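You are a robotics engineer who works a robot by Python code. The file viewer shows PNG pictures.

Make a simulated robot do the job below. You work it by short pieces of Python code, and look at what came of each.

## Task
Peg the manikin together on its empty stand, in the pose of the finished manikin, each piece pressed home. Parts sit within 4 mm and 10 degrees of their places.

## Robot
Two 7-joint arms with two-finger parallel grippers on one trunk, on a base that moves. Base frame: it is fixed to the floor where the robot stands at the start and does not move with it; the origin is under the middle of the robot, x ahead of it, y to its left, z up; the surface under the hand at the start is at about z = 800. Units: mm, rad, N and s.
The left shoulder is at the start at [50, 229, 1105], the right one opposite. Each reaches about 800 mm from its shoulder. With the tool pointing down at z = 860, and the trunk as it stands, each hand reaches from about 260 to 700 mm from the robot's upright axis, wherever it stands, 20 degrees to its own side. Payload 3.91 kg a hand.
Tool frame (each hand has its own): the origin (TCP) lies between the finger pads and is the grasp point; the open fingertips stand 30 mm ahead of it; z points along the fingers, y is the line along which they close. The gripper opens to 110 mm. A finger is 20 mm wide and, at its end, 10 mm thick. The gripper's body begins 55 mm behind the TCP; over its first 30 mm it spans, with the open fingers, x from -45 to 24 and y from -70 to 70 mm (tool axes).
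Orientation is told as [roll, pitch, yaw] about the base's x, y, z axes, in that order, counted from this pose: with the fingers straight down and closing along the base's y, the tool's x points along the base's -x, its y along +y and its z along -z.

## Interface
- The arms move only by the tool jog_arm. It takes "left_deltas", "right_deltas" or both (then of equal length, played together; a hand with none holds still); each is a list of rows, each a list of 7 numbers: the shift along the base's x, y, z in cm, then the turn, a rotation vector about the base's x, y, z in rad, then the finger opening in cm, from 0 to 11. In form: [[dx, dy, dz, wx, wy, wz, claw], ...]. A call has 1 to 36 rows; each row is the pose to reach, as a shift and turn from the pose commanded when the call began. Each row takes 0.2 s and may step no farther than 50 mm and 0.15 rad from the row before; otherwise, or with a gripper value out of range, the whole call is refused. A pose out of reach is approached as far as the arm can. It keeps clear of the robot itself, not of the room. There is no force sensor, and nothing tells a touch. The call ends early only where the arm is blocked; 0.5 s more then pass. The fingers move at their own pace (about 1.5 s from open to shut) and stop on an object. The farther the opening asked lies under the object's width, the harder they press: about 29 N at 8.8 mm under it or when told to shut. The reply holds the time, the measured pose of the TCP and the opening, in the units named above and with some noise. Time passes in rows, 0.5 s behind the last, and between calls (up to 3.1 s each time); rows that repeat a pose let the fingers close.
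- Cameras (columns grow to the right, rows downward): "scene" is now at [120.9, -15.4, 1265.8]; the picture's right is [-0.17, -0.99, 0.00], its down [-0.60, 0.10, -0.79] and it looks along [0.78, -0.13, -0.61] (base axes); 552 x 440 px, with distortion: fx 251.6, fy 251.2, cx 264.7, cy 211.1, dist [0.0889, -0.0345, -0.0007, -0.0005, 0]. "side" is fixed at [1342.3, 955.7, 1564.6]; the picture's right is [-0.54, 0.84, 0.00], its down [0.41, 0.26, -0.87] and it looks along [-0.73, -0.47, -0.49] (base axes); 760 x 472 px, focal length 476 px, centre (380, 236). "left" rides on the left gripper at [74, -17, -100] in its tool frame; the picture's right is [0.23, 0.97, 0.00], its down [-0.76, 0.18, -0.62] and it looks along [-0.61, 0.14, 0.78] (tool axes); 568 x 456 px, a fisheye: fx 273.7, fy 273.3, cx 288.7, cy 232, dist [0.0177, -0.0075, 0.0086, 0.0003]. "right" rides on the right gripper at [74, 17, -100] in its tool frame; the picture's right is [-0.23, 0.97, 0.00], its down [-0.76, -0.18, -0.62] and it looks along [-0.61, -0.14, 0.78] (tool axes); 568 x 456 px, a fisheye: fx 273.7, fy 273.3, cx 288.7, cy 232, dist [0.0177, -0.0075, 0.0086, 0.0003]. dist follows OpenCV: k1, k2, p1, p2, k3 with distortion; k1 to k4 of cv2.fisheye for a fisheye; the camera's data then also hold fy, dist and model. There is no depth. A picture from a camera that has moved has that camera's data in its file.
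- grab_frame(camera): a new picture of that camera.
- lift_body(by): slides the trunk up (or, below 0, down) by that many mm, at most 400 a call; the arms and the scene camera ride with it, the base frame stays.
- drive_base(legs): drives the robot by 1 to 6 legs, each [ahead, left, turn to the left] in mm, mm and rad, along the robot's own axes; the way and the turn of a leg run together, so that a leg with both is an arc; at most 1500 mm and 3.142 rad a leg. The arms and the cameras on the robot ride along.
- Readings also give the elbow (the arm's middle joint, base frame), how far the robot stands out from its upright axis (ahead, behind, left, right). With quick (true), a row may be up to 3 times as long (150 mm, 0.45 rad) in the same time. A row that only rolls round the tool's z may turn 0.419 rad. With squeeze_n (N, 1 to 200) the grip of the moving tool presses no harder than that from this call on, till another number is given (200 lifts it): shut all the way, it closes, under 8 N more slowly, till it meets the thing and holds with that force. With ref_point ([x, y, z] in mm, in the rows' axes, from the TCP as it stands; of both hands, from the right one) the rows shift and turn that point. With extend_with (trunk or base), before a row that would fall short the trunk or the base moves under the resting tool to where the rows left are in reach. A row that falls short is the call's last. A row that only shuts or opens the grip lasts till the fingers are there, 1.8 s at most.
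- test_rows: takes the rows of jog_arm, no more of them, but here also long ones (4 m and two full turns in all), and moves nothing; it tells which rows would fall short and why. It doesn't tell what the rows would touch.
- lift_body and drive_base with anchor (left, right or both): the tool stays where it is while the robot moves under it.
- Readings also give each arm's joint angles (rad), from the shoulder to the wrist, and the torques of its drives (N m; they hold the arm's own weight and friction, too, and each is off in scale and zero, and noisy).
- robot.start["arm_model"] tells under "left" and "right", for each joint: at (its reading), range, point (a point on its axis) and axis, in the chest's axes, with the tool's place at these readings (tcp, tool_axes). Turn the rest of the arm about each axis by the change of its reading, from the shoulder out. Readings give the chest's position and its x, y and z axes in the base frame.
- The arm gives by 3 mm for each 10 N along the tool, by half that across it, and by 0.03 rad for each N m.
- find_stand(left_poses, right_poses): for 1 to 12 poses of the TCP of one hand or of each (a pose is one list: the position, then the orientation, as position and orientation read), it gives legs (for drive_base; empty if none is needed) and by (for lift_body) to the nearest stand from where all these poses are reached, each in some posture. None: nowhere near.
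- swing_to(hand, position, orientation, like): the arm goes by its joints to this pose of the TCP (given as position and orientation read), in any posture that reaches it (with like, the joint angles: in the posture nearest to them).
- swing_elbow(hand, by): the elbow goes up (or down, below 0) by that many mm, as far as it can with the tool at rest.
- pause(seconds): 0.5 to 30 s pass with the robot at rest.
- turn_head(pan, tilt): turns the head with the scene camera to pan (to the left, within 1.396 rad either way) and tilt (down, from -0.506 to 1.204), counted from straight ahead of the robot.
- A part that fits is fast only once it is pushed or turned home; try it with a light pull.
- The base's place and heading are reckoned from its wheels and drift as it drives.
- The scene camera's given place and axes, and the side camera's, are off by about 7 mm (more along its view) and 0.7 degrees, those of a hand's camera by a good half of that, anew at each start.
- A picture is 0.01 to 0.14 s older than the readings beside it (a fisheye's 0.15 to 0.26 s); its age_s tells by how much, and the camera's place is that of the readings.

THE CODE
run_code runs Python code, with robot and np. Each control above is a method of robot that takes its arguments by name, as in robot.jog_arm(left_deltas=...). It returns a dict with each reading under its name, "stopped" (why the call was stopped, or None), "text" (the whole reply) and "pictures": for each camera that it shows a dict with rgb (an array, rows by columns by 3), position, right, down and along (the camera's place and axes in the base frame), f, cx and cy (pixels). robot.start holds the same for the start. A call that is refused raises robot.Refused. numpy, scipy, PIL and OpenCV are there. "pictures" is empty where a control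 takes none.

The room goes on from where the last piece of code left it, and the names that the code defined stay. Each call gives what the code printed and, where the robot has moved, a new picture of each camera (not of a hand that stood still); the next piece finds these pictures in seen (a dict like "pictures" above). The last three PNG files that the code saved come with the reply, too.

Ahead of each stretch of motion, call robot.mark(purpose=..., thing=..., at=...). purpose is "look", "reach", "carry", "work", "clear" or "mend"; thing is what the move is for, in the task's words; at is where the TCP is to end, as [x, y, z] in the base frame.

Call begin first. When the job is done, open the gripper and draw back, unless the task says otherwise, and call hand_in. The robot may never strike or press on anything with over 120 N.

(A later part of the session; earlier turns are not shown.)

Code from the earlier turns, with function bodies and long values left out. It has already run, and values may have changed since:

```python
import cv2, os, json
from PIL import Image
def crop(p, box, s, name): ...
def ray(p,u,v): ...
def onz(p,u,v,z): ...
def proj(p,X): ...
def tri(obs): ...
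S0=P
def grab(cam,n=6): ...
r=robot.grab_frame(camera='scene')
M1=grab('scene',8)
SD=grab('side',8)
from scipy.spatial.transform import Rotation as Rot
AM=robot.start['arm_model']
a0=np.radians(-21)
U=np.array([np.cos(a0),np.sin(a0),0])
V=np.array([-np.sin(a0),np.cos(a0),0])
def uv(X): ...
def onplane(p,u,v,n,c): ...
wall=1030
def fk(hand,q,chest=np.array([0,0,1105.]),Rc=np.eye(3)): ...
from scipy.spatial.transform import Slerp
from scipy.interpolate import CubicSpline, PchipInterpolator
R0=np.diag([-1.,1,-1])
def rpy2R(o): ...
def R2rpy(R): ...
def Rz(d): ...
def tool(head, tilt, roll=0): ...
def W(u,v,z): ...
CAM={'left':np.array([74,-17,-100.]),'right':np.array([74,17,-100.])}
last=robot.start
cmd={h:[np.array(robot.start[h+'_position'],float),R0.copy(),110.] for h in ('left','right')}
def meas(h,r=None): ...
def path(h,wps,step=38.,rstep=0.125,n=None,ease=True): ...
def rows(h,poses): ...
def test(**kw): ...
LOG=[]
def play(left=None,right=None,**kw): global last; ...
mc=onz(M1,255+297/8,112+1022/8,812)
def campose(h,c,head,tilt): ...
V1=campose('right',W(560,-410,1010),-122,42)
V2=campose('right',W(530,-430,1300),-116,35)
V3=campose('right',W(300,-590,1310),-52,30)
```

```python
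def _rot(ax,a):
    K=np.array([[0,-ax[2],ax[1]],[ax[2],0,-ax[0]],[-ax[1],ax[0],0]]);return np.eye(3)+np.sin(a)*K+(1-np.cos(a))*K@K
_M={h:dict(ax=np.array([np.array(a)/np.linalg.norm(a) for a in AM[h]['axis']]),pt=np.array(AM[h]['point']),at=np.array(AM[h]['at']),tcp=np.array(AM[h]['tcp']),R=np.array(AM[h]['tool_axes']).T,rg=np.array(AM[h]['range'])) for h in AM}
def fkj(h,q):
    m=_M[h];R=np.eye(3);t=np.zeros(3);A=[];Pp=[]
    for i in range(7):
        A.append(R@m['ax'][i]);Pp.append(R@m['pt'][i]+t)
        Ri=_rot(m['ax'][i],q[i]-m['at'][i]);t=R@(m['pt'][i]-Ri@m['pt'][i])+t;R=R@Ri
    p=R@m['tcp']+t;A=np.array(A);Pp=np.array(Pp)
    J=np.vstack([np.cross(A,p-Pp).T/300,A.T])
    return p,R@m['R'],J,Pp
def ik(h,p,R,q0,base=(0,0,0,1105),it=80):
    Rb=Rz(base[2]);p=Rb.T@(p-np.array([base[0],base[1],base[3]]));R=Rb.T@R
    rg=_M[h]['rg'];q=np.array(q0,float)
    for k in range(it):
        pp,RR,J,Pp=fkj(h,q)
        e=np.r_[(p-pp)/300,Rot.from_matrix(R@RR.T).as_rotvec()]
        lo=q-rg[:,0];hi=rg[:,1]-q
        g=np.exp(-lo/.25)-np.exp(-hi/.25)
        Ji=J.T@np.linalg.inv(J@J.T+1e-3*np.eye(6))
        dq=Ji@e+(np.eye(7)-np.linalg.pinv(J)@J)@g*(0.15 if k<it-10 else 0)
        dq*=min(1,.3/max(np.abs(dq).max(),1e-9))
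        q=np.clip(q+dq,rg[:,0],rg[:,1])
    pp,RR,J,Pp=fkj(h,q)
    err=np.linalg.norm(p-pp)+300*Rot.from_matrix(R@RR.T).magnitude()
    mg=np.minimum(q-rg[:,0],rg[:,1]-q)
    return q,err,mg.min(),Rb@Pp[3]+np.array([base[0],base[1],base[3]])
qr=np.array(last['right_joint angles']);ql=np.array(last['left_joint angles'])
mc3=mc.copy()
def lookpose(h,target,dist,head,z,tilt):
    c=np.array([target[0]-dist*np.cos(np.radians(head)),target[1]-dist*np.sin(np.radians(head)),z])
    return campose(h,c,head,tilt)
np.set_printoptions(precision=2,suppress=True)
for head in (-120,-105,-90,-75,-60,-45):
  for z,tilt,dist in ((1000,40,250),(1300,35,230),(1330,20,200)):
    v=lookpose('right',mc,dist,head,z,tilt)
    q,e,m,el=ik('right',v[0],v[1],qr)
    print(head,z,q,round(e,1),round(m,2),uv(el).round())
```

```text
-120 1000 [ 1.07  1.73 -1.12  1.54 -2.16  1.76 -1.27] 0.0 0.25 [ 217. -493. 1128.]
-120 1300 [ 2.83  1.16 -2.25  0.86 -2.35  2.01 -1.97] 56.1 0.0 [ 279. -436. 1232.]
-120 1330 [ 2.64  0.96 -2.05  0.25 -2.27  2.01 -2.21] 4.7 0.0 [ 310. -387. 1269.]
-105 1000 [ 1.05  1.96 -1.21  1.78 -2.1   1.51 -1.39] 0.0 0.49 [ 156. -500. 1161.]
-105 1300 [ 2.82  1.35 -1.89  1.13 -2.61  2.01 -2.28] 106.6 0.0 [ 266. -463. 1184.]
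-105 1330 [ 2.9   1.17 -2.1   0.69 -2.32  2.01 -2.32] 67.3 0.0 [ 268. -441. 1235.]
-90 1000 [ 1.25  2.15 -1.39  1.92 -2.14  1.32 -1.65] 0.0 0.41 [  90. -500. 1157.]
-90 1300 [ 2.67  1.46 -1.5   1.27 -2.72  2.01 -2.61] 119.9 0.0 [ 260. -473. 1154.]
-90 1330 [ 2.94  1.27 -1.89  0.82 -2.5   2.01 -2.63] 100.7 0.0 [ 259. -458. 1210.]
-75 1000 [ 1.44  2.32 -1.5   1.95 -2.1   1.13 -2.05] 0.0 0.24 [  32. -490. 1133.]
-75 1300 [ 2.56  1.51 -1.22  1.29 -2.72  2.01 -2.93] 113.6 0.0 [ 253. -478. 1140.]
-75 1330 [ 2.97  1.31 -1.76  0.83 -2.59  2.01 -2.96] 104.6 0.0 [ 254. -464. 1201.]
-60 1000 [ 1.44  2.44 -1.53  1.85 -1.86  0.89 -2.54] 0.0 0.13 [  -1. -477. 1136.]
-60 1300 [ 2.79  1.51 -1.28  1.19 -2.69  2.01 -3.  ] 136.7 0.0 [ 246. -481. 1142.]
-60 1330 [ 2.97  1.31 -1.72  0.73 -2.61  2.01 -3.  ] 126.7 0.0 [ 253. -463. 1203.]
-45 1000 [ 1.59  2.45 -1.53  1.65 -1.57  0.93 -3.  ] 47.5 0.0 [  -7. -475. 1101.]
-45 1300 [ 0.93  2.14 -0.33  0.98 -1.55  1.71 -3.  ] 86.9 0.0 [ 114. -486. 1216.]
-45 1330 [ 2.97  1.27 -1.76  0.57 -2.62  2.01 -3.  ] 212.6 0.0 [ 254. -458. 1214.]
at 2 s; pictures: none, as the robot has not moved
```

```python
def lookpose(h,target,dist,head,z,tilt,roll=0):
    c=np.array([target[0]-dist*np.cos(np.radians(head)),target[1]-dist*np.sin(np.radians(head)),z])
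    R=tool(head,tilt,roll); return (c-R@CAM[h],R,110.)
rng=np.random.default_rng(0)
def ikms(h,p,R,base,n=6,q0=None):
    rg=_M[h]['rg'];res=[]
    seeds=[_M[h]['at'] if q0 is None else q0]+[np.r_[rng.uniform(0.3,1.8),rng.uniform(.2,1.2),rng.uniform(-1.3,.3),rng.uniform(.5,2),rng.uniform(-2.5,2.5),rng.uniform(-1.5,1.5),rng.uniform(-2.5,2.5)] for i in range(n)]
    for s in seeds:
        q,e,m,el=ik(h,p,R,s,base,it=60)
        if e<2 and not any(np.abs(q-r[0]).max()<.5 for r in res): res.append((q,m,el))
    return res
print('camera beneath, trunk up')
for head in (-120,-105,-90,-75,-60):
  for z,tilt,dist in ((1020,40,250),(1290,35,230),(1330,20,200)):
    v=lookpose('right',mc,dist,head,z,tilt)
    q,e,m,el=ik('right',v[0],v[1],qr,(0,0,0,1270))
    print(head,z,q,round(e,1),round(m,2),uv(el).round())
print('camera on top')
for head in (-110,-80,-55):
  for z,tilt,dist in ((1300,70,230),(1050,70,260)):
    v=lookpose('right',mc,dist,head,z,tilt,180)
    for q,m,el in ikms('right',v[0],v[1],(0,0,0,1105)): print(head,z,q,round(m,2),uv(el).round())
```

```text
camera beneath, trunk up
-120 1020 [ 1.12  1.61 -1.58  1.44 -2.15  1.42 -1.03] 0.0 0.58 [ 246. -484. 1267.]
-120 1290 [ 0.95  1.68 -0.59  1.37 -2.24  2.01 -1.6 ] 1.0 0.0 [ 231. -488. 1297.]
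-120 1330 [ 1.54  1.57 -0.89  1.12 -2.3   2.01 -1.81] 46.6 0.0 [ 254. -480. 1282.]
-105 1020 [ 1.04  1.8  -1.6   1.69 -2.25  1.23 -1.1 ] 0.0 0.61 [ 198. -498. 1295.]
-105 1290 [ 0.74  2.07 -0.73  1.58 -1.82  1.59 -1.65] 0.0 0.41 [ 154. -485. 1380.]
-105 1330 [ 0.59  2.06 -0.62  1.29 -1.53  1.61 -1.88] 0.0 0.4 [ 171. -479. 1391.]
-90 1020 [ 1.04  1.97 -1.71  1.82 -2.38  0.97 -1.22] 0.0 0.48 [ 150. -502. 1320.]
-90 1290 [ 1.1   2.14 -0.95  1.7  -1.87  1.52 -1.95] 0.0 0.42 [ 103. -495. 1350.]
-90 1330 [ 0.83  2.11 -0.78  1.37 -1.54  1.56 -2.16] 0.0 0.44 [ 135. -487. 1379.]
-75 1020 [ 1.2   2.14 -1.89  1.85 -2.48  0.72 -1.5 ] 0.0 0.39 [  93. -501. 1318.]
-75 1290 [ 1.37  2.21 -1.08  1.72 -1.85  1.46 -2.32] 0.0 0.35 [  66. -497. 1314.]
-75 1330 [ 1.01  2.14 -0.89  1.38 -1.54  1.54 -2.48] 0.0 0.43 [ 110. -492. 1362.]
-60 1020 [ 1.26  2.25 -1.96  1.76 -2.32  0.4  -1.95] 0.0 0.32 [  57. -494. 1318.]
-60 1290 [ 1.48  2.27 -1.12  1.63 -1.73  1.38 -2.73] 0.0 0.27 [  45. -494. 1295.]
-60 1330 [ 1.13  2.15 -0.94  1.3  -1.51  1.54 -2.85] 0.0 0.15 [  99. -495. 1347.]
camera on top
-110 1300 [1.11 0.48 0.57 1.66 1.87 1.51 0.23] 0.49 [ 416. -248.  999.]
-110 1300 [ 1.88 -0.07  1.38  1.66 -2.37 -0.58 -2.65] 0.33 [ 403.  -89. 1204.]
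-110 1300 [ 1.    0.63  0.46  1.66 -1.11 -1.69 -2.85] 0.16 [ 399. -296.  988.]
-110 1050 [ 0.36  0.3   0.67  1.8  -1.07 -1.52 -2.34] 0.49 [ 275. -250.  836.]
-110 1050 [ 0.23  1.59 -0.54  1.8   0.5  -1.96 -1.04] 0.04 [ 256. -479. 1105.]
-110 1050 [ 1.52  1.58 -1.82  1.8   0.47 -1.97 -1.06] 0.03 [ 255. -480. 1099.]
-110 1050 [ 0.8  -0.07  1.11  1.8   1.67  0.95  0.62] 0.33 [ 342. -110.  896.]
-110 1050 [ 1.42 -0.17  1.72  1.8   0.91  0.34  0.91] 0.23 [ 402.  -56. 1055.]
-80 1300 [-0.8   1.15  1.68  2.13 -2.73  1.86  0.75] 0.14 [ 160. -496. 1032.]
-80 1300 [ 1.42  0.31  0.93  2.13  2.3   1.43 -0.79] 0.39 [ 438. -195. 1075.]
-80 1300 [-0.23  1.14  1.3   2.13  0.21 -1.93 -2.63] 0.07 [ 213. -473.  993.]
-80 1300 [ 1.37  0.35  0.91  2.13 -0.82 -1.48  2.4 ] 0.39 [ 436. -208. 1060.]
-80 1050 [ 1.52  0.02  1.93  2.32  0.01 -0.95  1.54] 0.19 [ 426. -109. 1082.]
-80 1050 [-0.54  0.42  0.97  2.32 -0.17 -1.37 -2.29] 0.19 [  56. -375.  861.]
-80 1050 [ 0.95 -0.1   1.62  2.32 -0.16 -1.    2.27] 0.19 [360. -96. 923.]
-55 1300 [ 2.42  2.21 -1.15  2.03 -2.22  1.61  0.2 ] 0.36 [ 112. -481.  982.]
-55 1300 [ 1.92  0.56  1.02  2.03 -0.75 -1.79  1.68] 0.21 [ 412. -278. 1201.]
-55 1300 [ 2.32  0.36  1.12  2.03  2.13  1.47 -1.73] 0.48 [ 363. -241. 1304.]
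-55 1300 [-0.65  0.95  1.96  2.03 -2.25  1.64  0.17] 0.36 [ 124. -479.  978.]
-55 1300 [-0.92  0.87  2.05  2.03  1.   -1.49 -2.86] 0.14 [  75. -483.  999.]
-55 1050 [-0.59  0.17  1.51  2.2  -2.34  0.96 -0.04] 0.31 [  -1. -322.  853.]
-55 1050 [-0.99  0.22  1.36  2.2   0.71 -0.67 -2.77] 0.16 [ -70. -366.  938.]
-55 1050 [ 0.16  0.22  1.77  2.2   0.65 -1.47  2.5 ] 0.31 [ 201. -262.  810.]
-55 1050 [ 0.81  0.41  1.93  2.2   0.29 -1.78  1.91] 0.22 [ 362. -256.  909.]
at 2 s; pictures: none, as the robot has not moved
```

```python
np.set_printoptions(precision=1,suppress=True)
robot.mark(purpose='look',thing='finished manikin',at=[376,-178,1253])
r=robot.lift_body(by=165);last=r
print(r['text'])
for h in cmd: cmd[h][0]=cmd[h][0]+np.array([0,0,165.])
M2=grab('scene',6)
c=proj(M2,[mc[0],mc[1],1010])[0].astype(int);print(c)
bx=(c[0]-45,c[1]-70,c[0]+45,c[1]+65);print(bx)
crop(M2,bx,8,'a.png')
A=lookpose('right',mc,205,-66,1345,22);B=lookpose('right',mc,230,-106,1295,35);C=lookpose('right',mc,250,-118,1020,40)
print(test(right=path('right',[A])));print(test(right=[A,B,C]))
for v in (A,B,C): print(v[0],v[0]+30*v[1][:,2])
```

```text
clock: 4.2
left_position: [457.7, 148.2, 1246.2]
left_orientation: [0.002, -0.001, 0.001]
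left_width: 110.1
left_joint angles: [1.765, 0.593, -1.304, 1.63, -1.377, 1.93, -2.047]
left_joint torques: [14.47, -0.29, 6.48, -2.01, 0.02, 0.18, 0.03]
left_elbow: [311.2, 388.1, 1328.1]
right_position: [376.2, -178.6, 1252.8]
right_orientation: [0.0, 0.001, 0.0]
right_width: 109.9
right_joint angles: [1.705, 0.768, -1.14, 1.962, -1.258, 2.009, -1.855]
right_joint torques: [17.34, -0.03, 3.94, -0.74, 0.03, 0.31, -0.04]
right_elbow: [279.7, -428.7, 1310.2]
trunk travel left (down, up): [-490.0, 13.0]
robot x, y, heading: [0.9, 0.2, -0.002]
stands out: [504.0, 295.0, 455.0, 500.0]
chest position: [1.0, 0.5, 1269.8]
chest axes: [[1.0, 0.0, -0.0001], [0.0, 1.0, 0.0], [0.0001, 0.0, 1.0]]
head pan, tilt: [-1.25, 0.45]
[292 231]
(np.int64(247), np.int64(161), np.int64(337), np.int64(296))
right hand would fall short: row 8, 9, 10, 11, 12, 13, 14, 15, 16, 17, 18, 19, 20 (row 8: joint 1, 6 at its end (1 is at the shoulder); short by 28.0 mm and 0.052 rad; another posture of the arm reaches the last pose; with extend_with the robot looks for a place from which the rows are in reach)
right hand would fall short: row 1, 2, 3 (row 1: joint 1, 6 at its end (1 is at the shoulder); short by 397.0 mm and 0.785 rad; another posture of the arm reaches the last pose; with extend_with the robot looks for a place from which the rows are in reach)
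[ 151.5 -752.5 1280. ] [ 156.  -762.8 1252.2]
[ 221.8 -723.6 1255.5] [ 217.  -740.1 1231. ]
[ 252.8 -714.1  991. ] [ 243.7 -731.1  968. ]
at 4 s; pictures: scene, right, left, side, a.png
```

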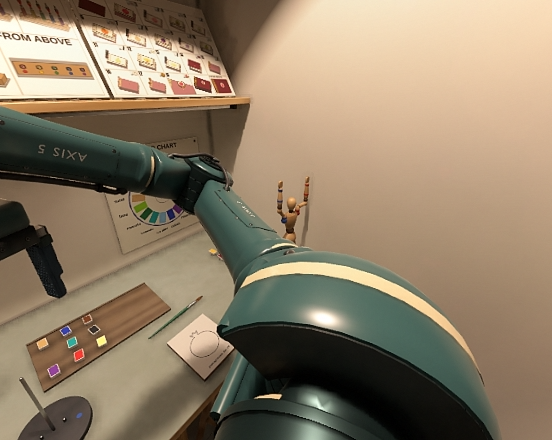

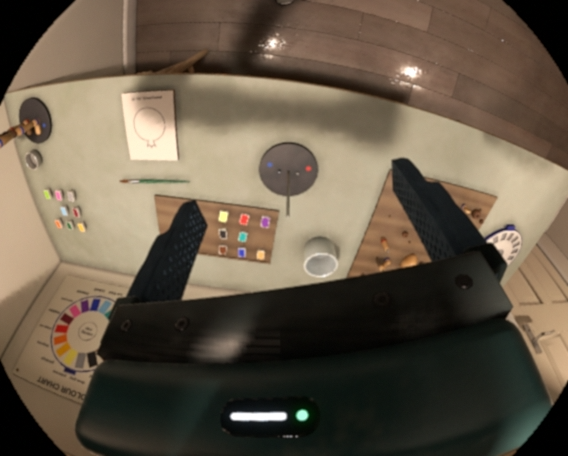

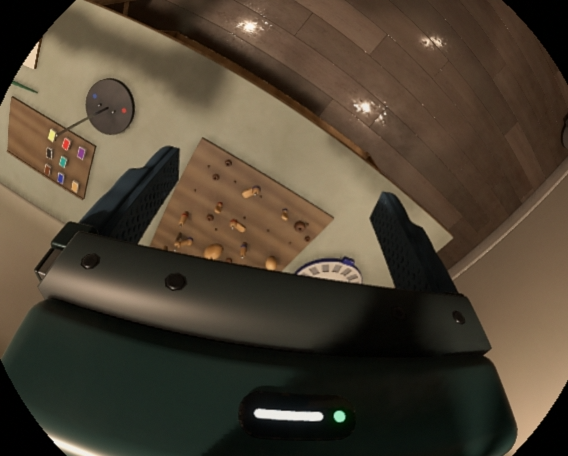

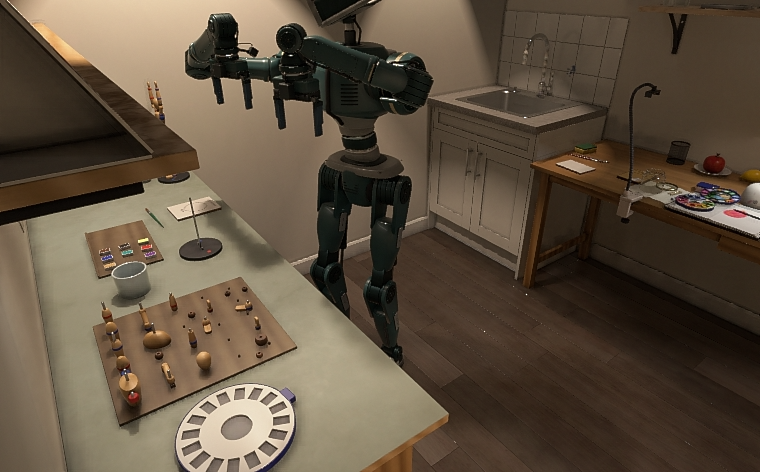

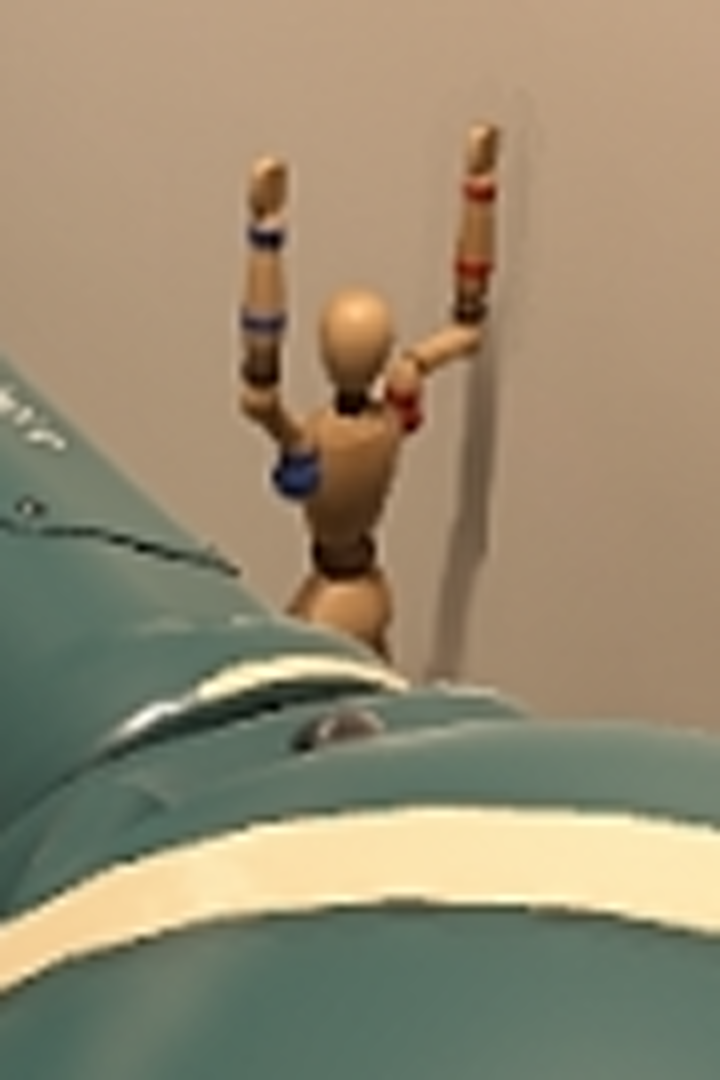

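```python
R1=grab('right',4);L1=grab('left',4)
bh=tri([(M1,255+220/8,112+72/8),(M2,247+268/8,161+155/8),(SD,120+178/5,60+105/5)]);rh=tri([(M1,255+455/8,112+102/8),(M2,247+483/8,161+122/8),(SD,120+141/5,60+108/5)])
print(bh,rh,tri([(M1,255+220/8,112+72/8),(M2,247+268/8,161+155/8)]),onz(R1,35,119,812))
mc=np.array([218,-815,812.])
A=lookpose('right',mc,215,-66,1340,25);B=lookpose('right',mc,245,-104,1290,38);C=lookpose('right',mc,265,-118,1020,40)
for v in (A,B,C): print(v[0],v[0]+30*v[1][:,2])
for mid in ([ (np.array([400,-330,1240.]),tool(-15,35),110)],[(np.array([380,-400,1230.]),tool(-40,45),110)],[(np.array([400,-450,1220.]),tool(-30,30),110)],[(np.array([330,-500,1240.]),tool(-60,50),110)]):
    print(test(right=path('right',mid+[A])))
print(test(right=path('right',[C])))
print(test(right=path('right',[(np.array([400,-400,1150.]),tool(-50,30),110),C])))
```

```text
(array([ 237.4, -768.5, 1205.9]), [3.6, 7.9, 11.5]) (array([ 181.5, -906.6, 1181. ]), [4.9, 8.3, 13.1]) (array([ 242.5, -788.2, 1207.3]), [0.2, 0.2]) [ 213.4 -810.6  812. ]
[ 159.5 -725.4 1280.6] [ 164.6 -737.  1253.5]
[ 231.8 -689.5 1256.8] [ 227.3 -707.4 1233.1]
[ 270.6 -679.8  991. ] [ 261.6 -696.9  968. ]
every row is in reach
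every row is in reach
every row is in reach
every row is in reach
every row is in reach
every row is in reach
at 4 s; pictures: scene, side
```

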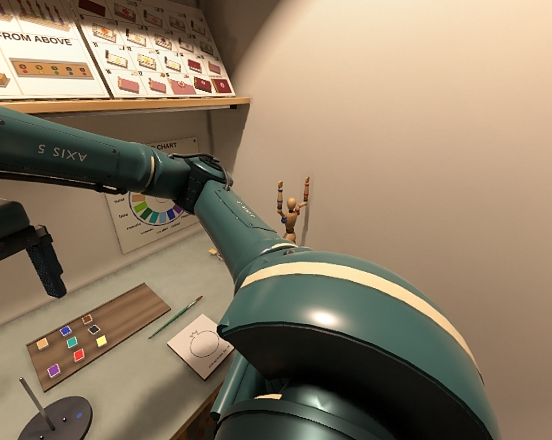

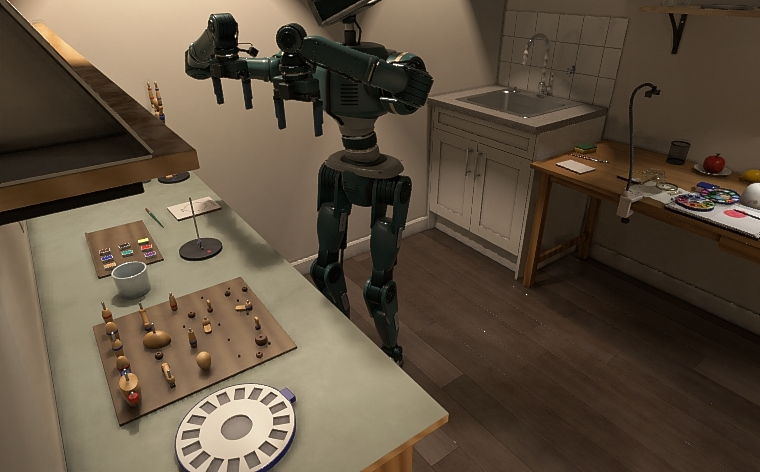

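```python
robot.mark(purpose='look',thing='finished manikin',at=A[0].tolist())
r=play(right=path('right',[(np.array([380,-400,1245.]),tool(-35,35),110),A]))
print(r['right_joint angles'])
MA=grab('right',8)
print(proj(MA,[bh[0],rh[0],mc]))
```

```text
right at [ 158.5 -726.7 1281. ] err [-1.  -1.3  0.4] rot [-0.0, -0.23, -0.02] w 109.9 chest z 1267.9 t 8.9
[1.372, 2.112, -0.904, 1.527, -1.728, 1.698, -2.594]
[[362.3 171.5]
 [267.5 225.6]
 [284.6  33.1]]
at 9 s; pictures: scene, right, side
```

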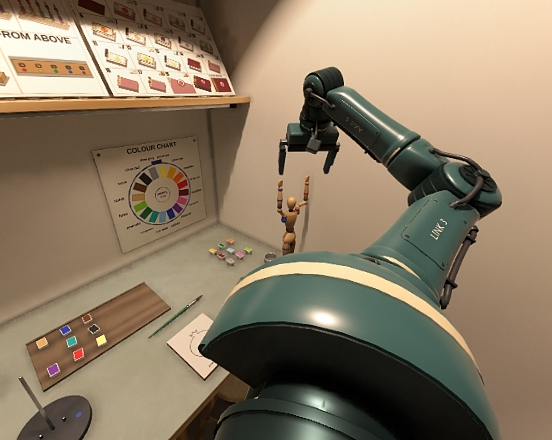

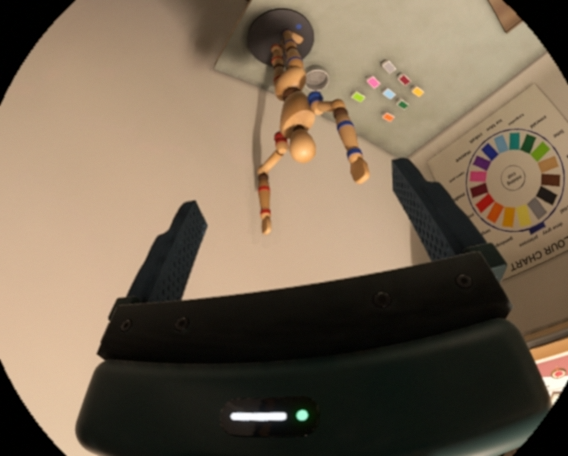

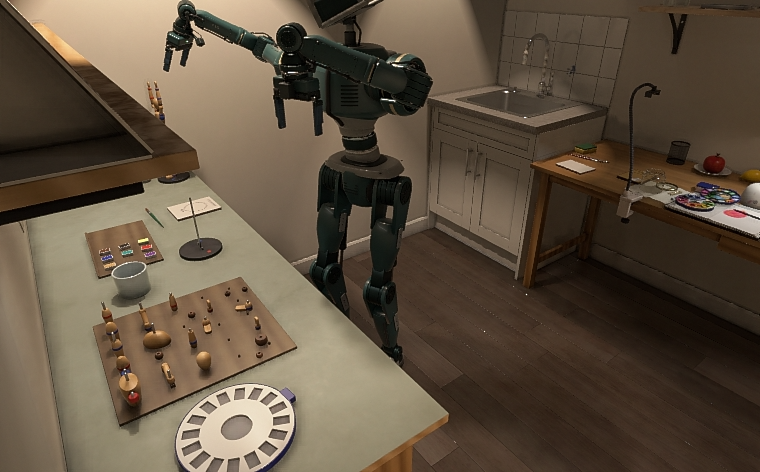

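```python
def view(p,X,wmm,hmm=None,s=8,name=None,up=(0,0,1),gain=1.0,sharp=0.0):
    """upright pinhole view of picture p aimed at X; s px per mm at X"""
    hmm=hmm or wmm
    o=np.array(p['position'],float);a=np.array(X,float)-o;D=np.linalg.norm(a);a/=D
    rt=np.cross(a,up);rt/=np.linalg.norm(rt);dn=np.cross(a,rt)
    w=int(wmm*s);h=int(hmm*s);f=D*s
    uu,vv=np.meshgrid(np.arange(w)-w/2,np.arange(h)-h/2)
    pts=o+(a*f+uu.reshape(-1,1)*rt+vv.reshape(-1,1)*dn)
    m=proj(p,pts).astype(np.float32).reshape(h,w,2)
    src=p['rgb'].astype(np.float32)
    if sharp: src=src+sharp*(src-cv2.GaussianBlur(src,(0,0),1.2))
    im=cv2.remap(src,m[...,0],m[...,1],cv2.INTER_CUBIC)
    im=np.clip(255*(np.clip(im,0,255)/255)**(1/gain),0,255).astype(np.uint8)
    q=dict(rgb=im,position=o,right=rt,down=dn,along=a,f=f,cx=w/2,cy=h/2,src=p)
    if name: Image.fromarray(im).save(name)
    return q
vA=view(MA,[215,-830,1100],240,240,s=4.5,name='a.png',sharp=1)
vA2=view(MA,[213,-811,850],140,140,s=6,name='b.png',sharp=1)
```

```text
at 9 s; pictures: a.png, b.png
```

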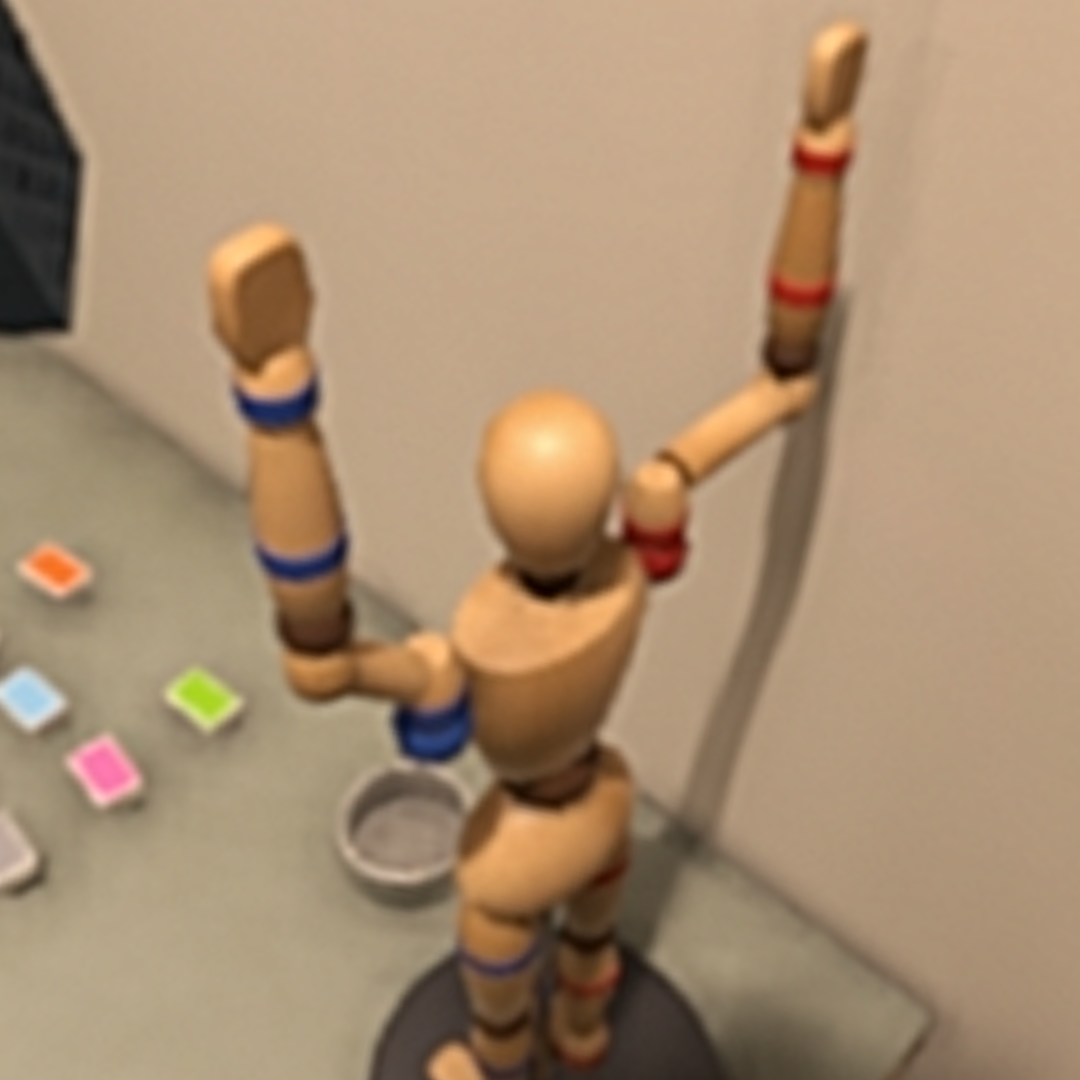

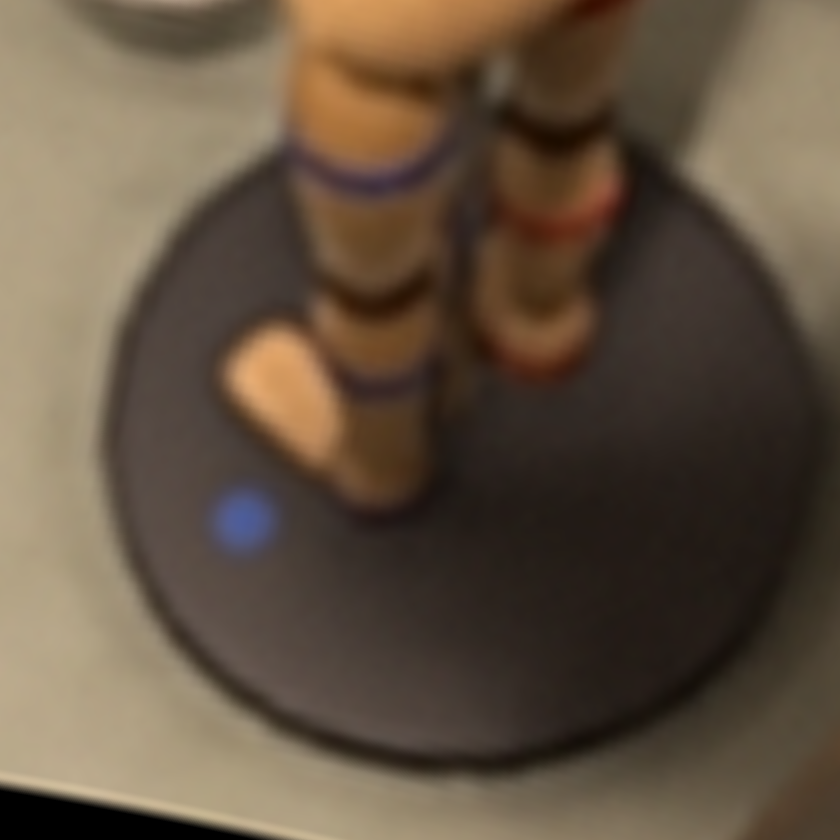

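```python
for hd in (-112,-118,-124):
    B=lookpose('right',mc,245,hd,1275,45)
    mid=lookpose('right',mc,235,-92,1315,35)
    C=lookpose('right',mc,230,hd-10,1010,32)
    print(hd,B[0],B[0]+30*B[1][:,2],C[0]+30*C[1][:,2],test(right=path('right',[mid,B])),'|',test(right=path('right',[mid,B,C])))
```

```text
-112 [ 247.9 -695.5 1256.6] [ 240.  -715.2 1235.4] [ 255.7 -722.6  939. ] every row is in reach | every row is in reach
-118 [ 260.2 -699.3 1256.6] [ 250.3 -718.1 1235.4] [ 265.2 -727.   939. ] every row is in reach | every row is in reach
-124 [ 272.1 -704.4 1256.6] [ 260.2 -722.  1235.4] [ 274.1 -732.4  939. ] every row is in reach | every row is in reach
at 9 s; pictures: scene, side
```

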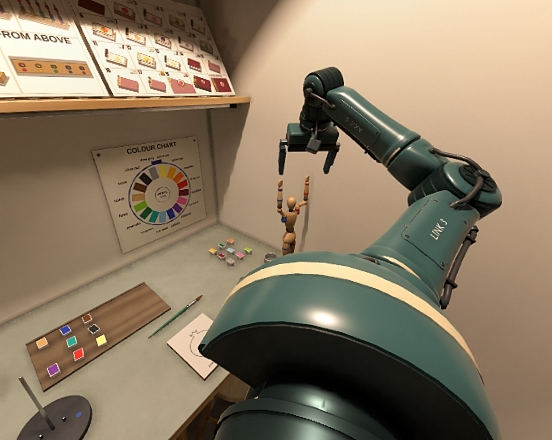

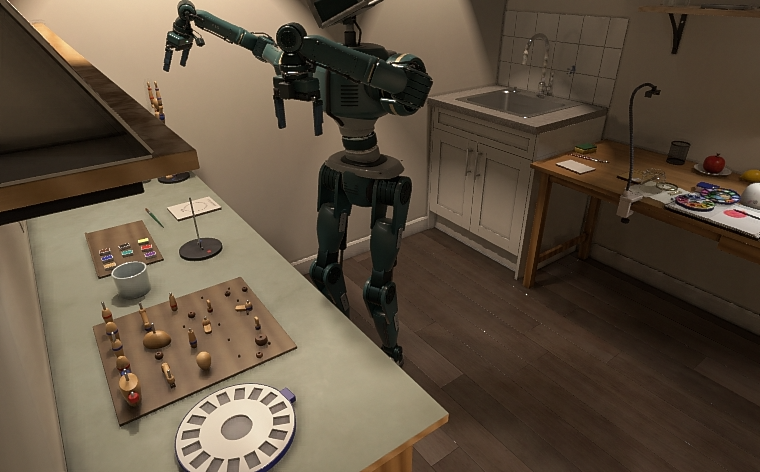

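```python
for hd in (-138,-132,-124):
    B=lookpose('right',mc,245,hd,1280,43)
    mid=lookpose('right',mc,235,-98,1315,35)
    pa=path('right',[mid,B]);t=test(right=pa);print(hd,t)
    if t.startswith('every'): break
robot.mark(purpose='look',thing='finished manikin',at=B[0].tolist())
r=play(right=pa)
print(r['right_joint angles'])
MB=grab('right',8)
vB=view(MB,[215,-830,1100],240,240,s=4.5,name='a.png',sharp=1)
vB2=view(MB,[213,-811,850],140,140,s=6,name='b.png',sharp=1)
```

```text
-138 every row is in reach
right at [ 297.9 -720.6 1257.4] err [ 0.1 -0.3  0.1] rot [0.14, -0.22, 0.01] w 109.9 chest z 1270.3 t 12.0
[-0.391, 2.056, 0.115, 1.054, -1.717, 1.838, -1.216]
at 12 s; pictures: scene, right, side, a.png, b.png
```

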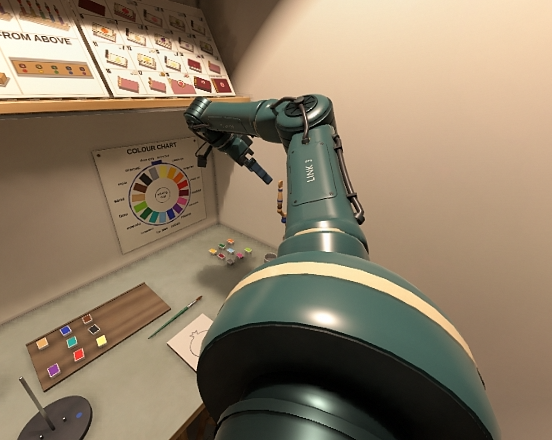

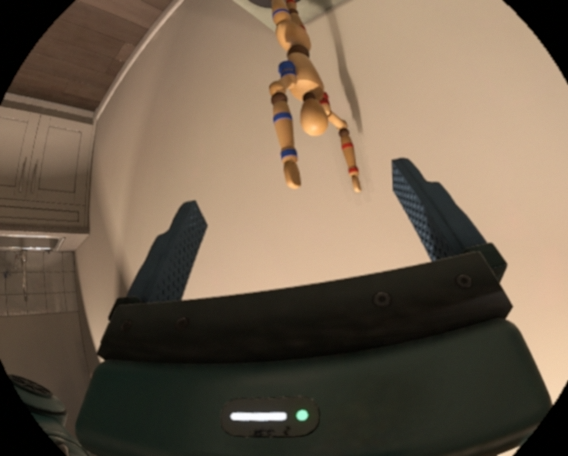

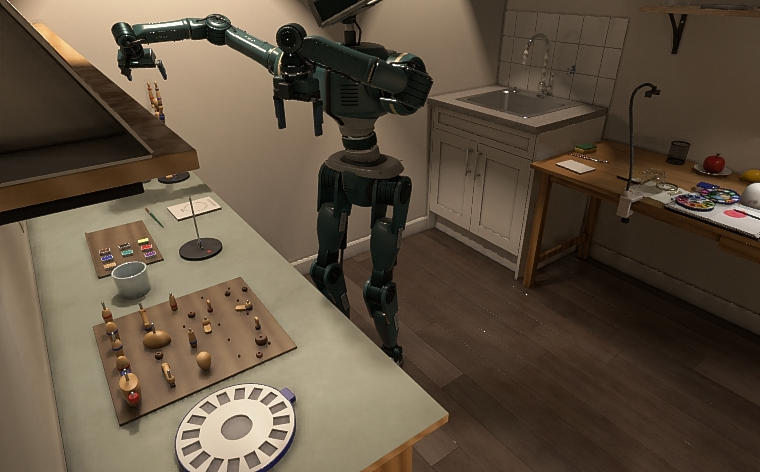

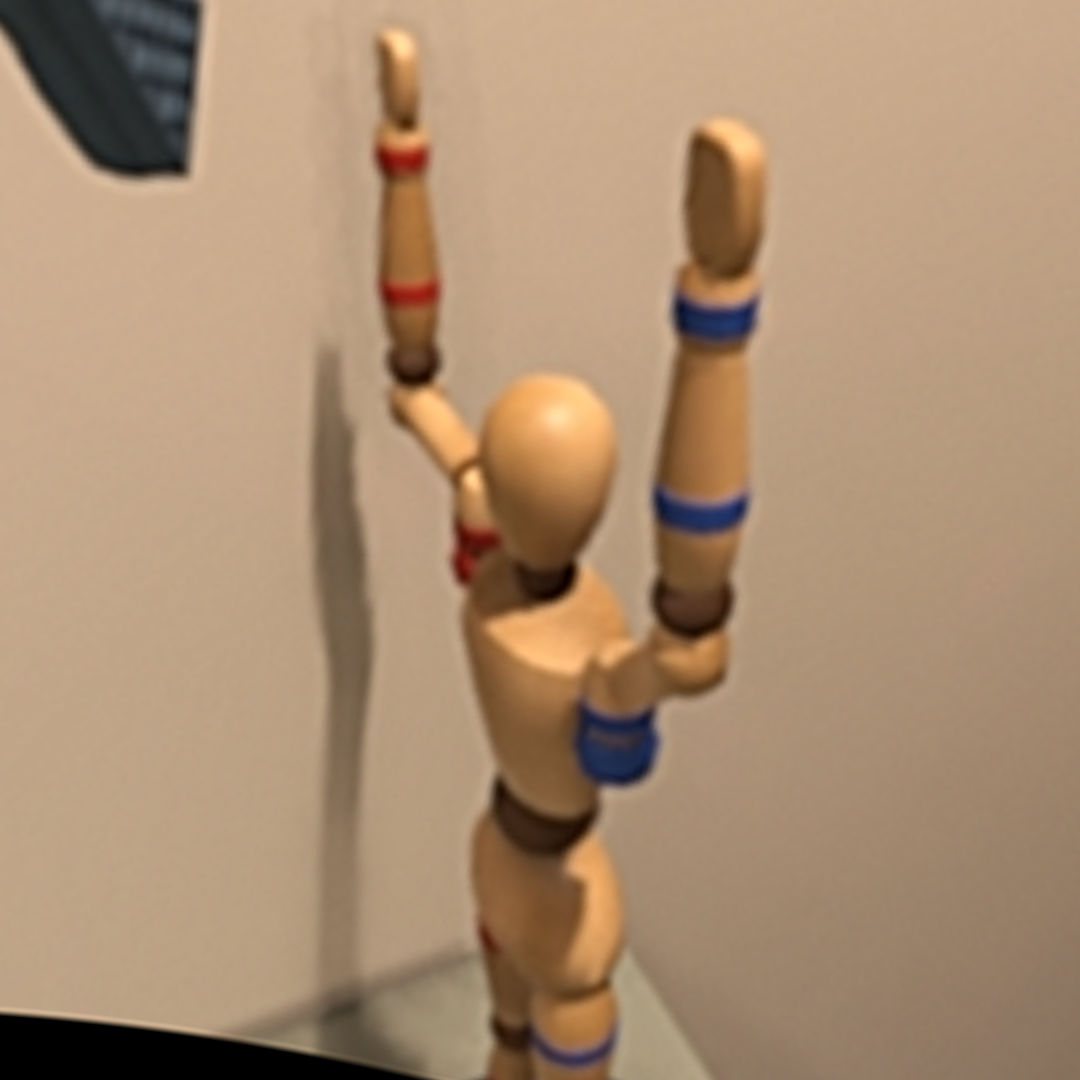

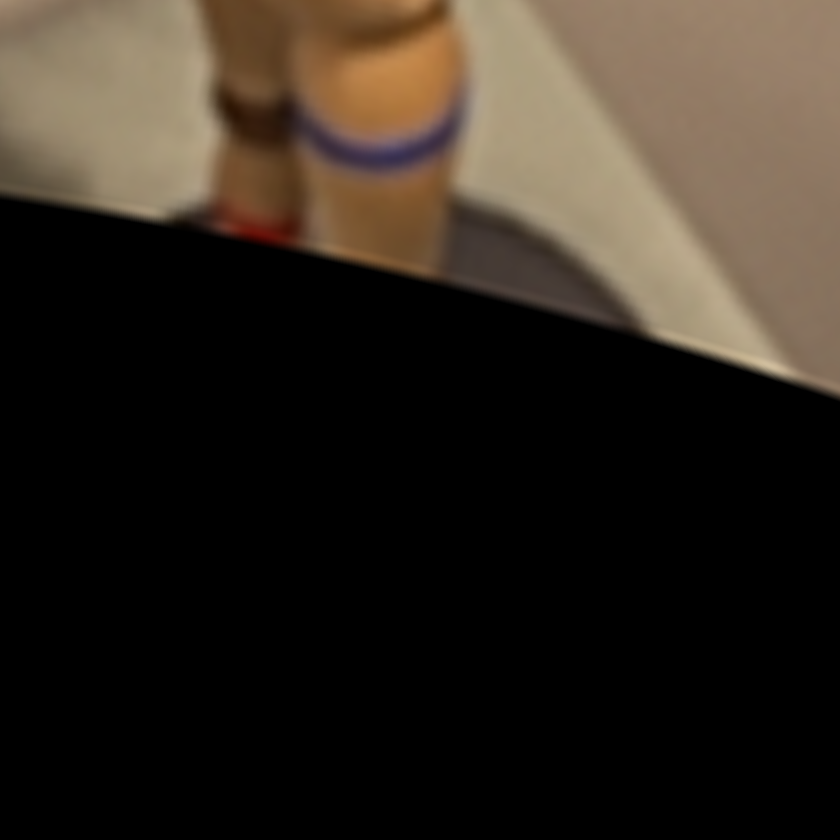

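```python
for nm,a,b in [('blue elbow bead',(316,612),(694,598)),('red elbow bead',(791,350),(414,361)),('blue shoulder',(434,728),(617,744)),('red shoulder',(658,553),(480,560)),('head',(550,470),(549,450)),('blue hand top',(254,245),(727,135)),('red hand top',(840,36),(397,38))]:
    print(nm,tri([(vA,*a),(vB,*b)]))
for hd in (-150,-145,-138):
    C=lookpose('right',mc,205,hd,975,28)
    mid=lookpose('right',mc,265,hd+4,1130,36)
    pa=path('right',[mid,C]);t=test(right=pa);print(hd,t)
    if t.startswith('every'): break
print(C[0])
robot.mark(purpose='look',thing='feet of the finished manikin',at=C[0].tolist())
r=play(right=pa)
print(r['right_joint angles'])
MC=grab('right',8)
vC=view(MC,[213,-811,850],160,160,s=6.5,name='a.png',sharp=1)
vC2=view(MC,[213,-811,940],140,140,s=6,name='b.png',sharp=1)
```

```text
blue elbow bead (array([ 237. , -771.5, 1127.9]), [0.9, 0.9])
red elbow bead (array([ 180.2, -910.9, 1102.4]), [0.7, 0.7])
blue shoulder (array([ 226.6, -795.4, 1068.4]), [0.4, 0.4])
red shoulder (array([ 197.9, -867.4, 1066.1]), [0.7, 0.7])
head (array([ 212.6, -829.7, 1122.6]), [0.1, 0.1])
blue hand top (array([ 236.8, -771.7, 1211.3]), [0.3, 0.3])
red hand top (array([ 180.1, -910.2, 1187.1]), [0.4, 0.4])
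-150 right hand would fall short: row 8, 9, 10, 11, 12 (row 8: joint 1 at its end (1 is at the shoulder); short by 6.0 mm and 0.0 rad; another posture of the arm reaches the last pose; with extend_with the robot looks for a place from which the rows are in reach)
-145 right hand would fall short: row 10, 11, 12 (row 10: joint 1 at its end (1 is at the shoulder); short by 33.0 mm and 0.035 rad; another posture of the arm reaches the last pose; with extend_with the robot looks for a place from which the rows are in reach)
-138 right hand would fall short: row 11, 12 (row 11: joint 1 at its end (1 is at the shoulder); short by 19.0 mm and 0.017 rad; another posture of the arm reaches the last pose; with extend_with the robot looks for a place from which the rows are in reach)
[ 275.5 -740.3  921.4]
right at [ 284.4 -730.5  948.2] err [ 8.9  9.8 26.8] rot [-1.08, 0.67, 0.62] w 109.9 chest z 1270.4 t 14.8
[-1.155, 2.005, 0.033, 1.007, -1.178, 0.998, -1.051]
at 15 s; pictures: scene, right, side, a.png, b.png
```

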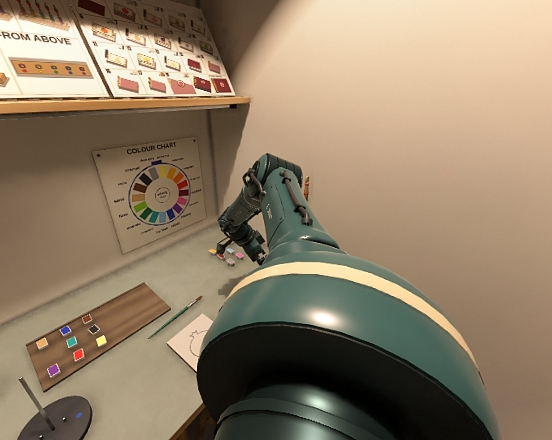

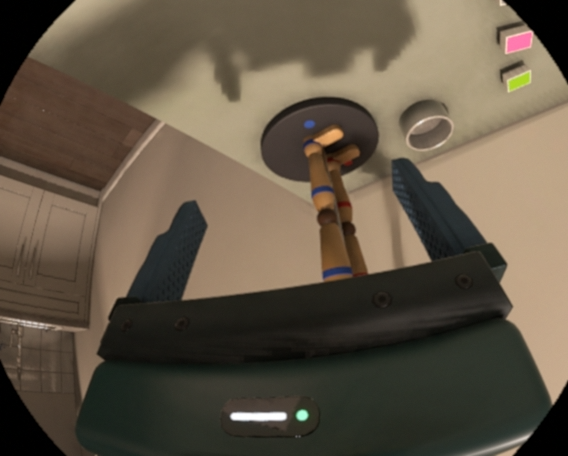

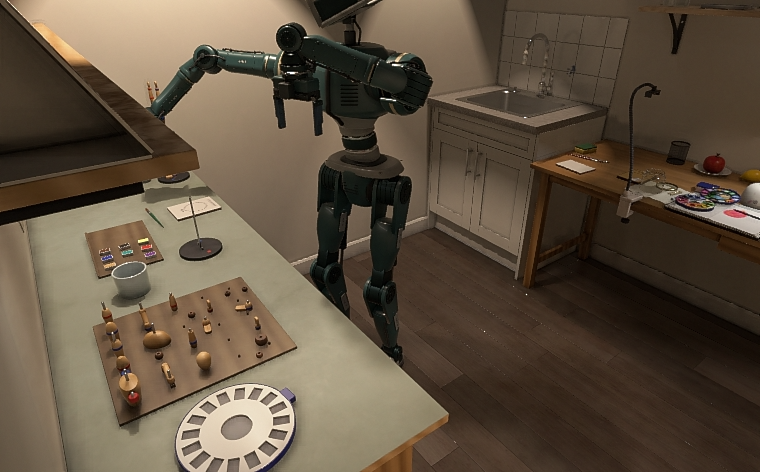

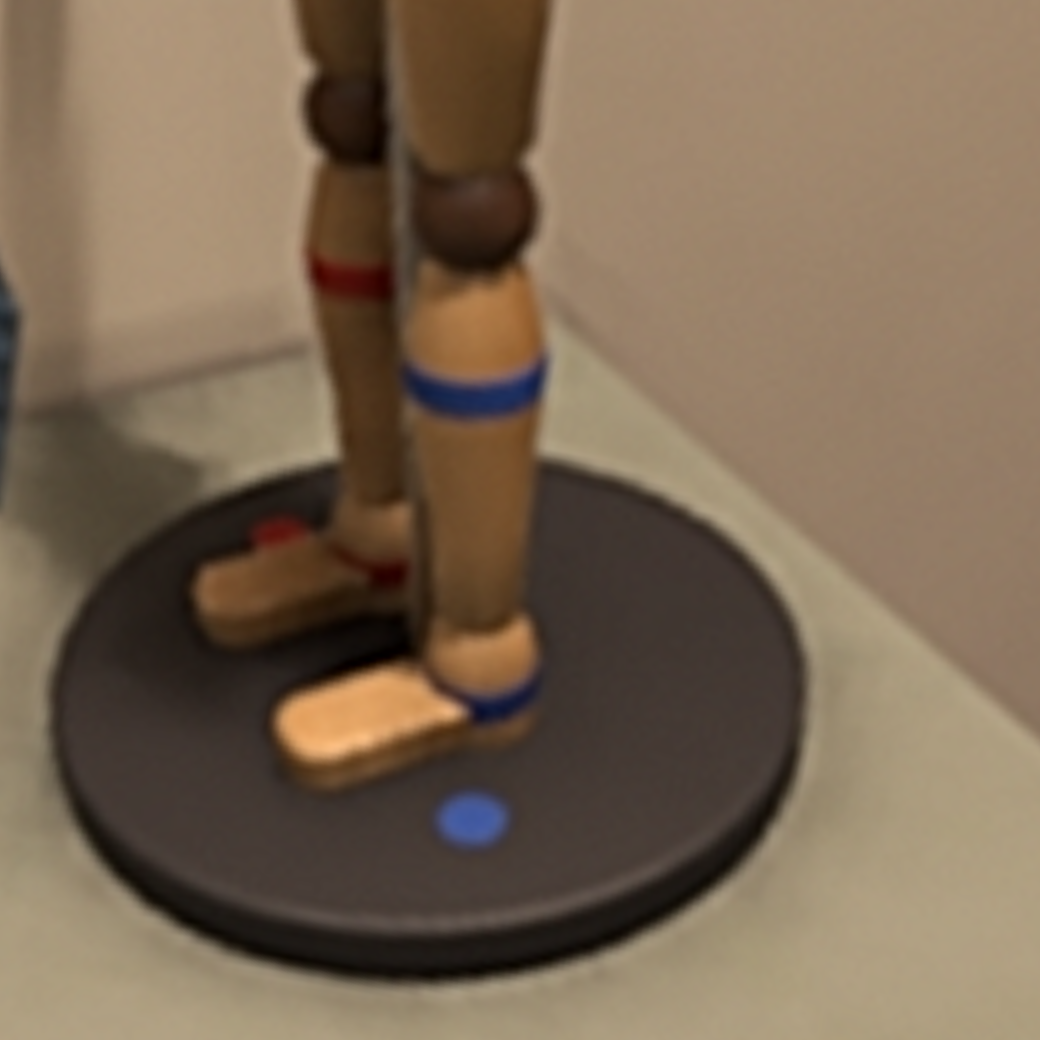

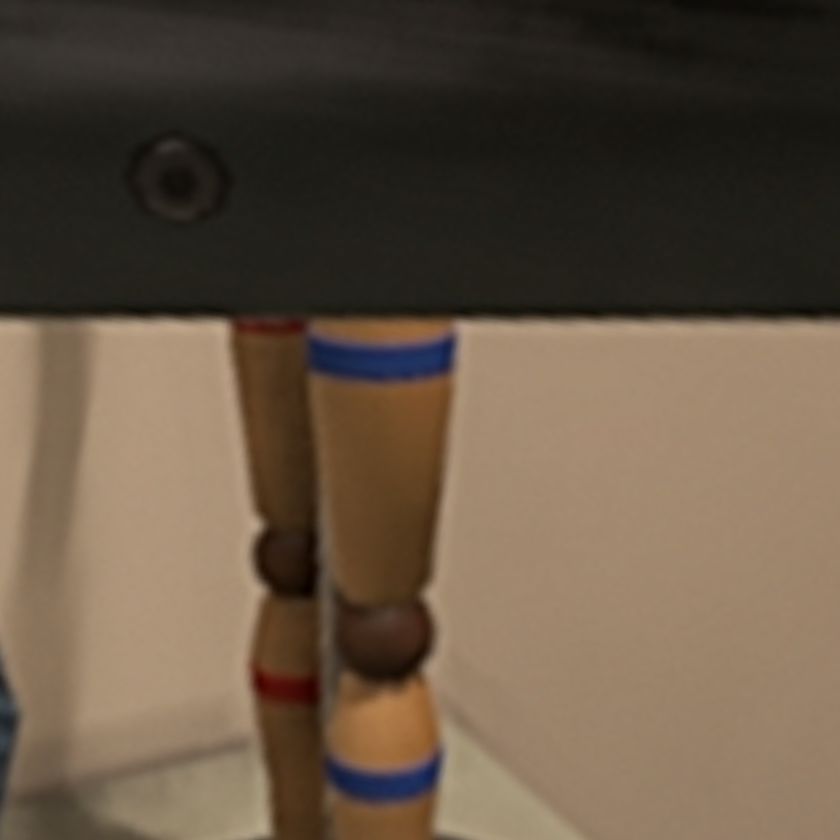

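```python
cmd['right']=[*meas('right'),110.]
print(r['text'][:400])
ang=lambda d: round(float(np.degrees(np.arctan2(d[1],d[0]))),1)
bd=tri([(vC,472,819),(vA2,243,521)]);print('blue dot',bd)
z=bd[0][2]
bdot=onz(vC,472,819,z);rdot=onz(vC,279,535,z);print(bdot,rdot,ang(bdot-rdot),np.linalg.norm(bdot-rdot))
bk=tri([(vC,476,212),(vA2,373,275)]);rk=tri([(vC,354,113),(vA2,555,112)]);print(bk,rk,ang(bk[0]-rk[0]))
bk2=onz(vC,476,212,bk[0][2]);rk2=onz(vC,354,113,bk[0][2]);print(ang(bk2-rk2),np.linalg.norm(bk2-rk2))
def topview(p,c,z,wmm,s=8,name=None,head=0,gain=1.,sharp=1.):
    n=int(wmm*s);a,b=np.meshgrid((np.arange(n)-n/2)/s,(np.arange(n)-n/2)/s)
    f=Rz(head)@[1,0,0];l=Rz(head)@[0,1,0]
    pts=np.array([c[0],c[1],z])-b.reshape(-1,1)*f-a.reshape(-1,1)*l
    m=proj(p,pts).astype(np.float32).reshape(n,n,2)
    src=p['rgb'].astype(np.float32);src=src+sharp*(src-cv2.GaussianBlur(src,(0,0),1.2))
    im=cv2.remap(src,m[...,0],m[...,1],cv2.INTER_CUBIC);im=np.clip(255*(np.clip(im,0,255)/255)**(1/gain),0,255).astype(np.uint8)
    if name: Image.fromarray(im).save(name)
    return im
im=topview(MC,[212.5,-830],z+8,140,7,head=-21.5,gain=1.4)
for k in range(0,980,70): cv2.line(im,(k,0),(k,980),(255,255,255),1);cv2.line(im,(0,k),(980,k),(255,255,255),1)
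Image.fromarray(im).save('a.png')
ims=[topview(p,c,zz,40,12,head=-21.5) for p in (MA,MB) for c,zz in (([236.8,-771.7],1213),([180.1,-910.2],1188.5))]
Image.fromarray(np.vstack([np.hstack(ims[:2]),np.hstack(ims[2:])])).save('b.png')
```

```text
clock: 14.8
left_position: [457.6, 146.3, 1246.7]
left_orientation: [0.002, -0.001, 0.001]
left_width: 110.1
left_joint angles: [1.761, 0.59, -1.295, 1.627, -1.379, 1.937, -2.047]
left_joint torques: [14.21, -0.27, 6.64, -1.93, -0.03, 0.06, 0.06]
left_elbow: [311.4, 384.5, 1324.9]
right_position: [284.4, -730.5, 948.2]
right_orientation: [0.007, -0.51, -2.401]
right_width: 109.9
right_joint angles
blue dot (array([ 240.2, -795.4,  815.8]), [1.2, 1.2])
[ 240.3 -796.8  815.8] [ 209.  -874.1  815.8] 68.0 83.42375676291806
(array([ 220.7, -810.5,  903.4]), [1.3, 1.3]) (array([ 206.4, -847.8,  903.1]), [1.7, 1.7]) 69.1
69.6 40.24127873081188
at 15 s; pictures: a.png, b.png
```

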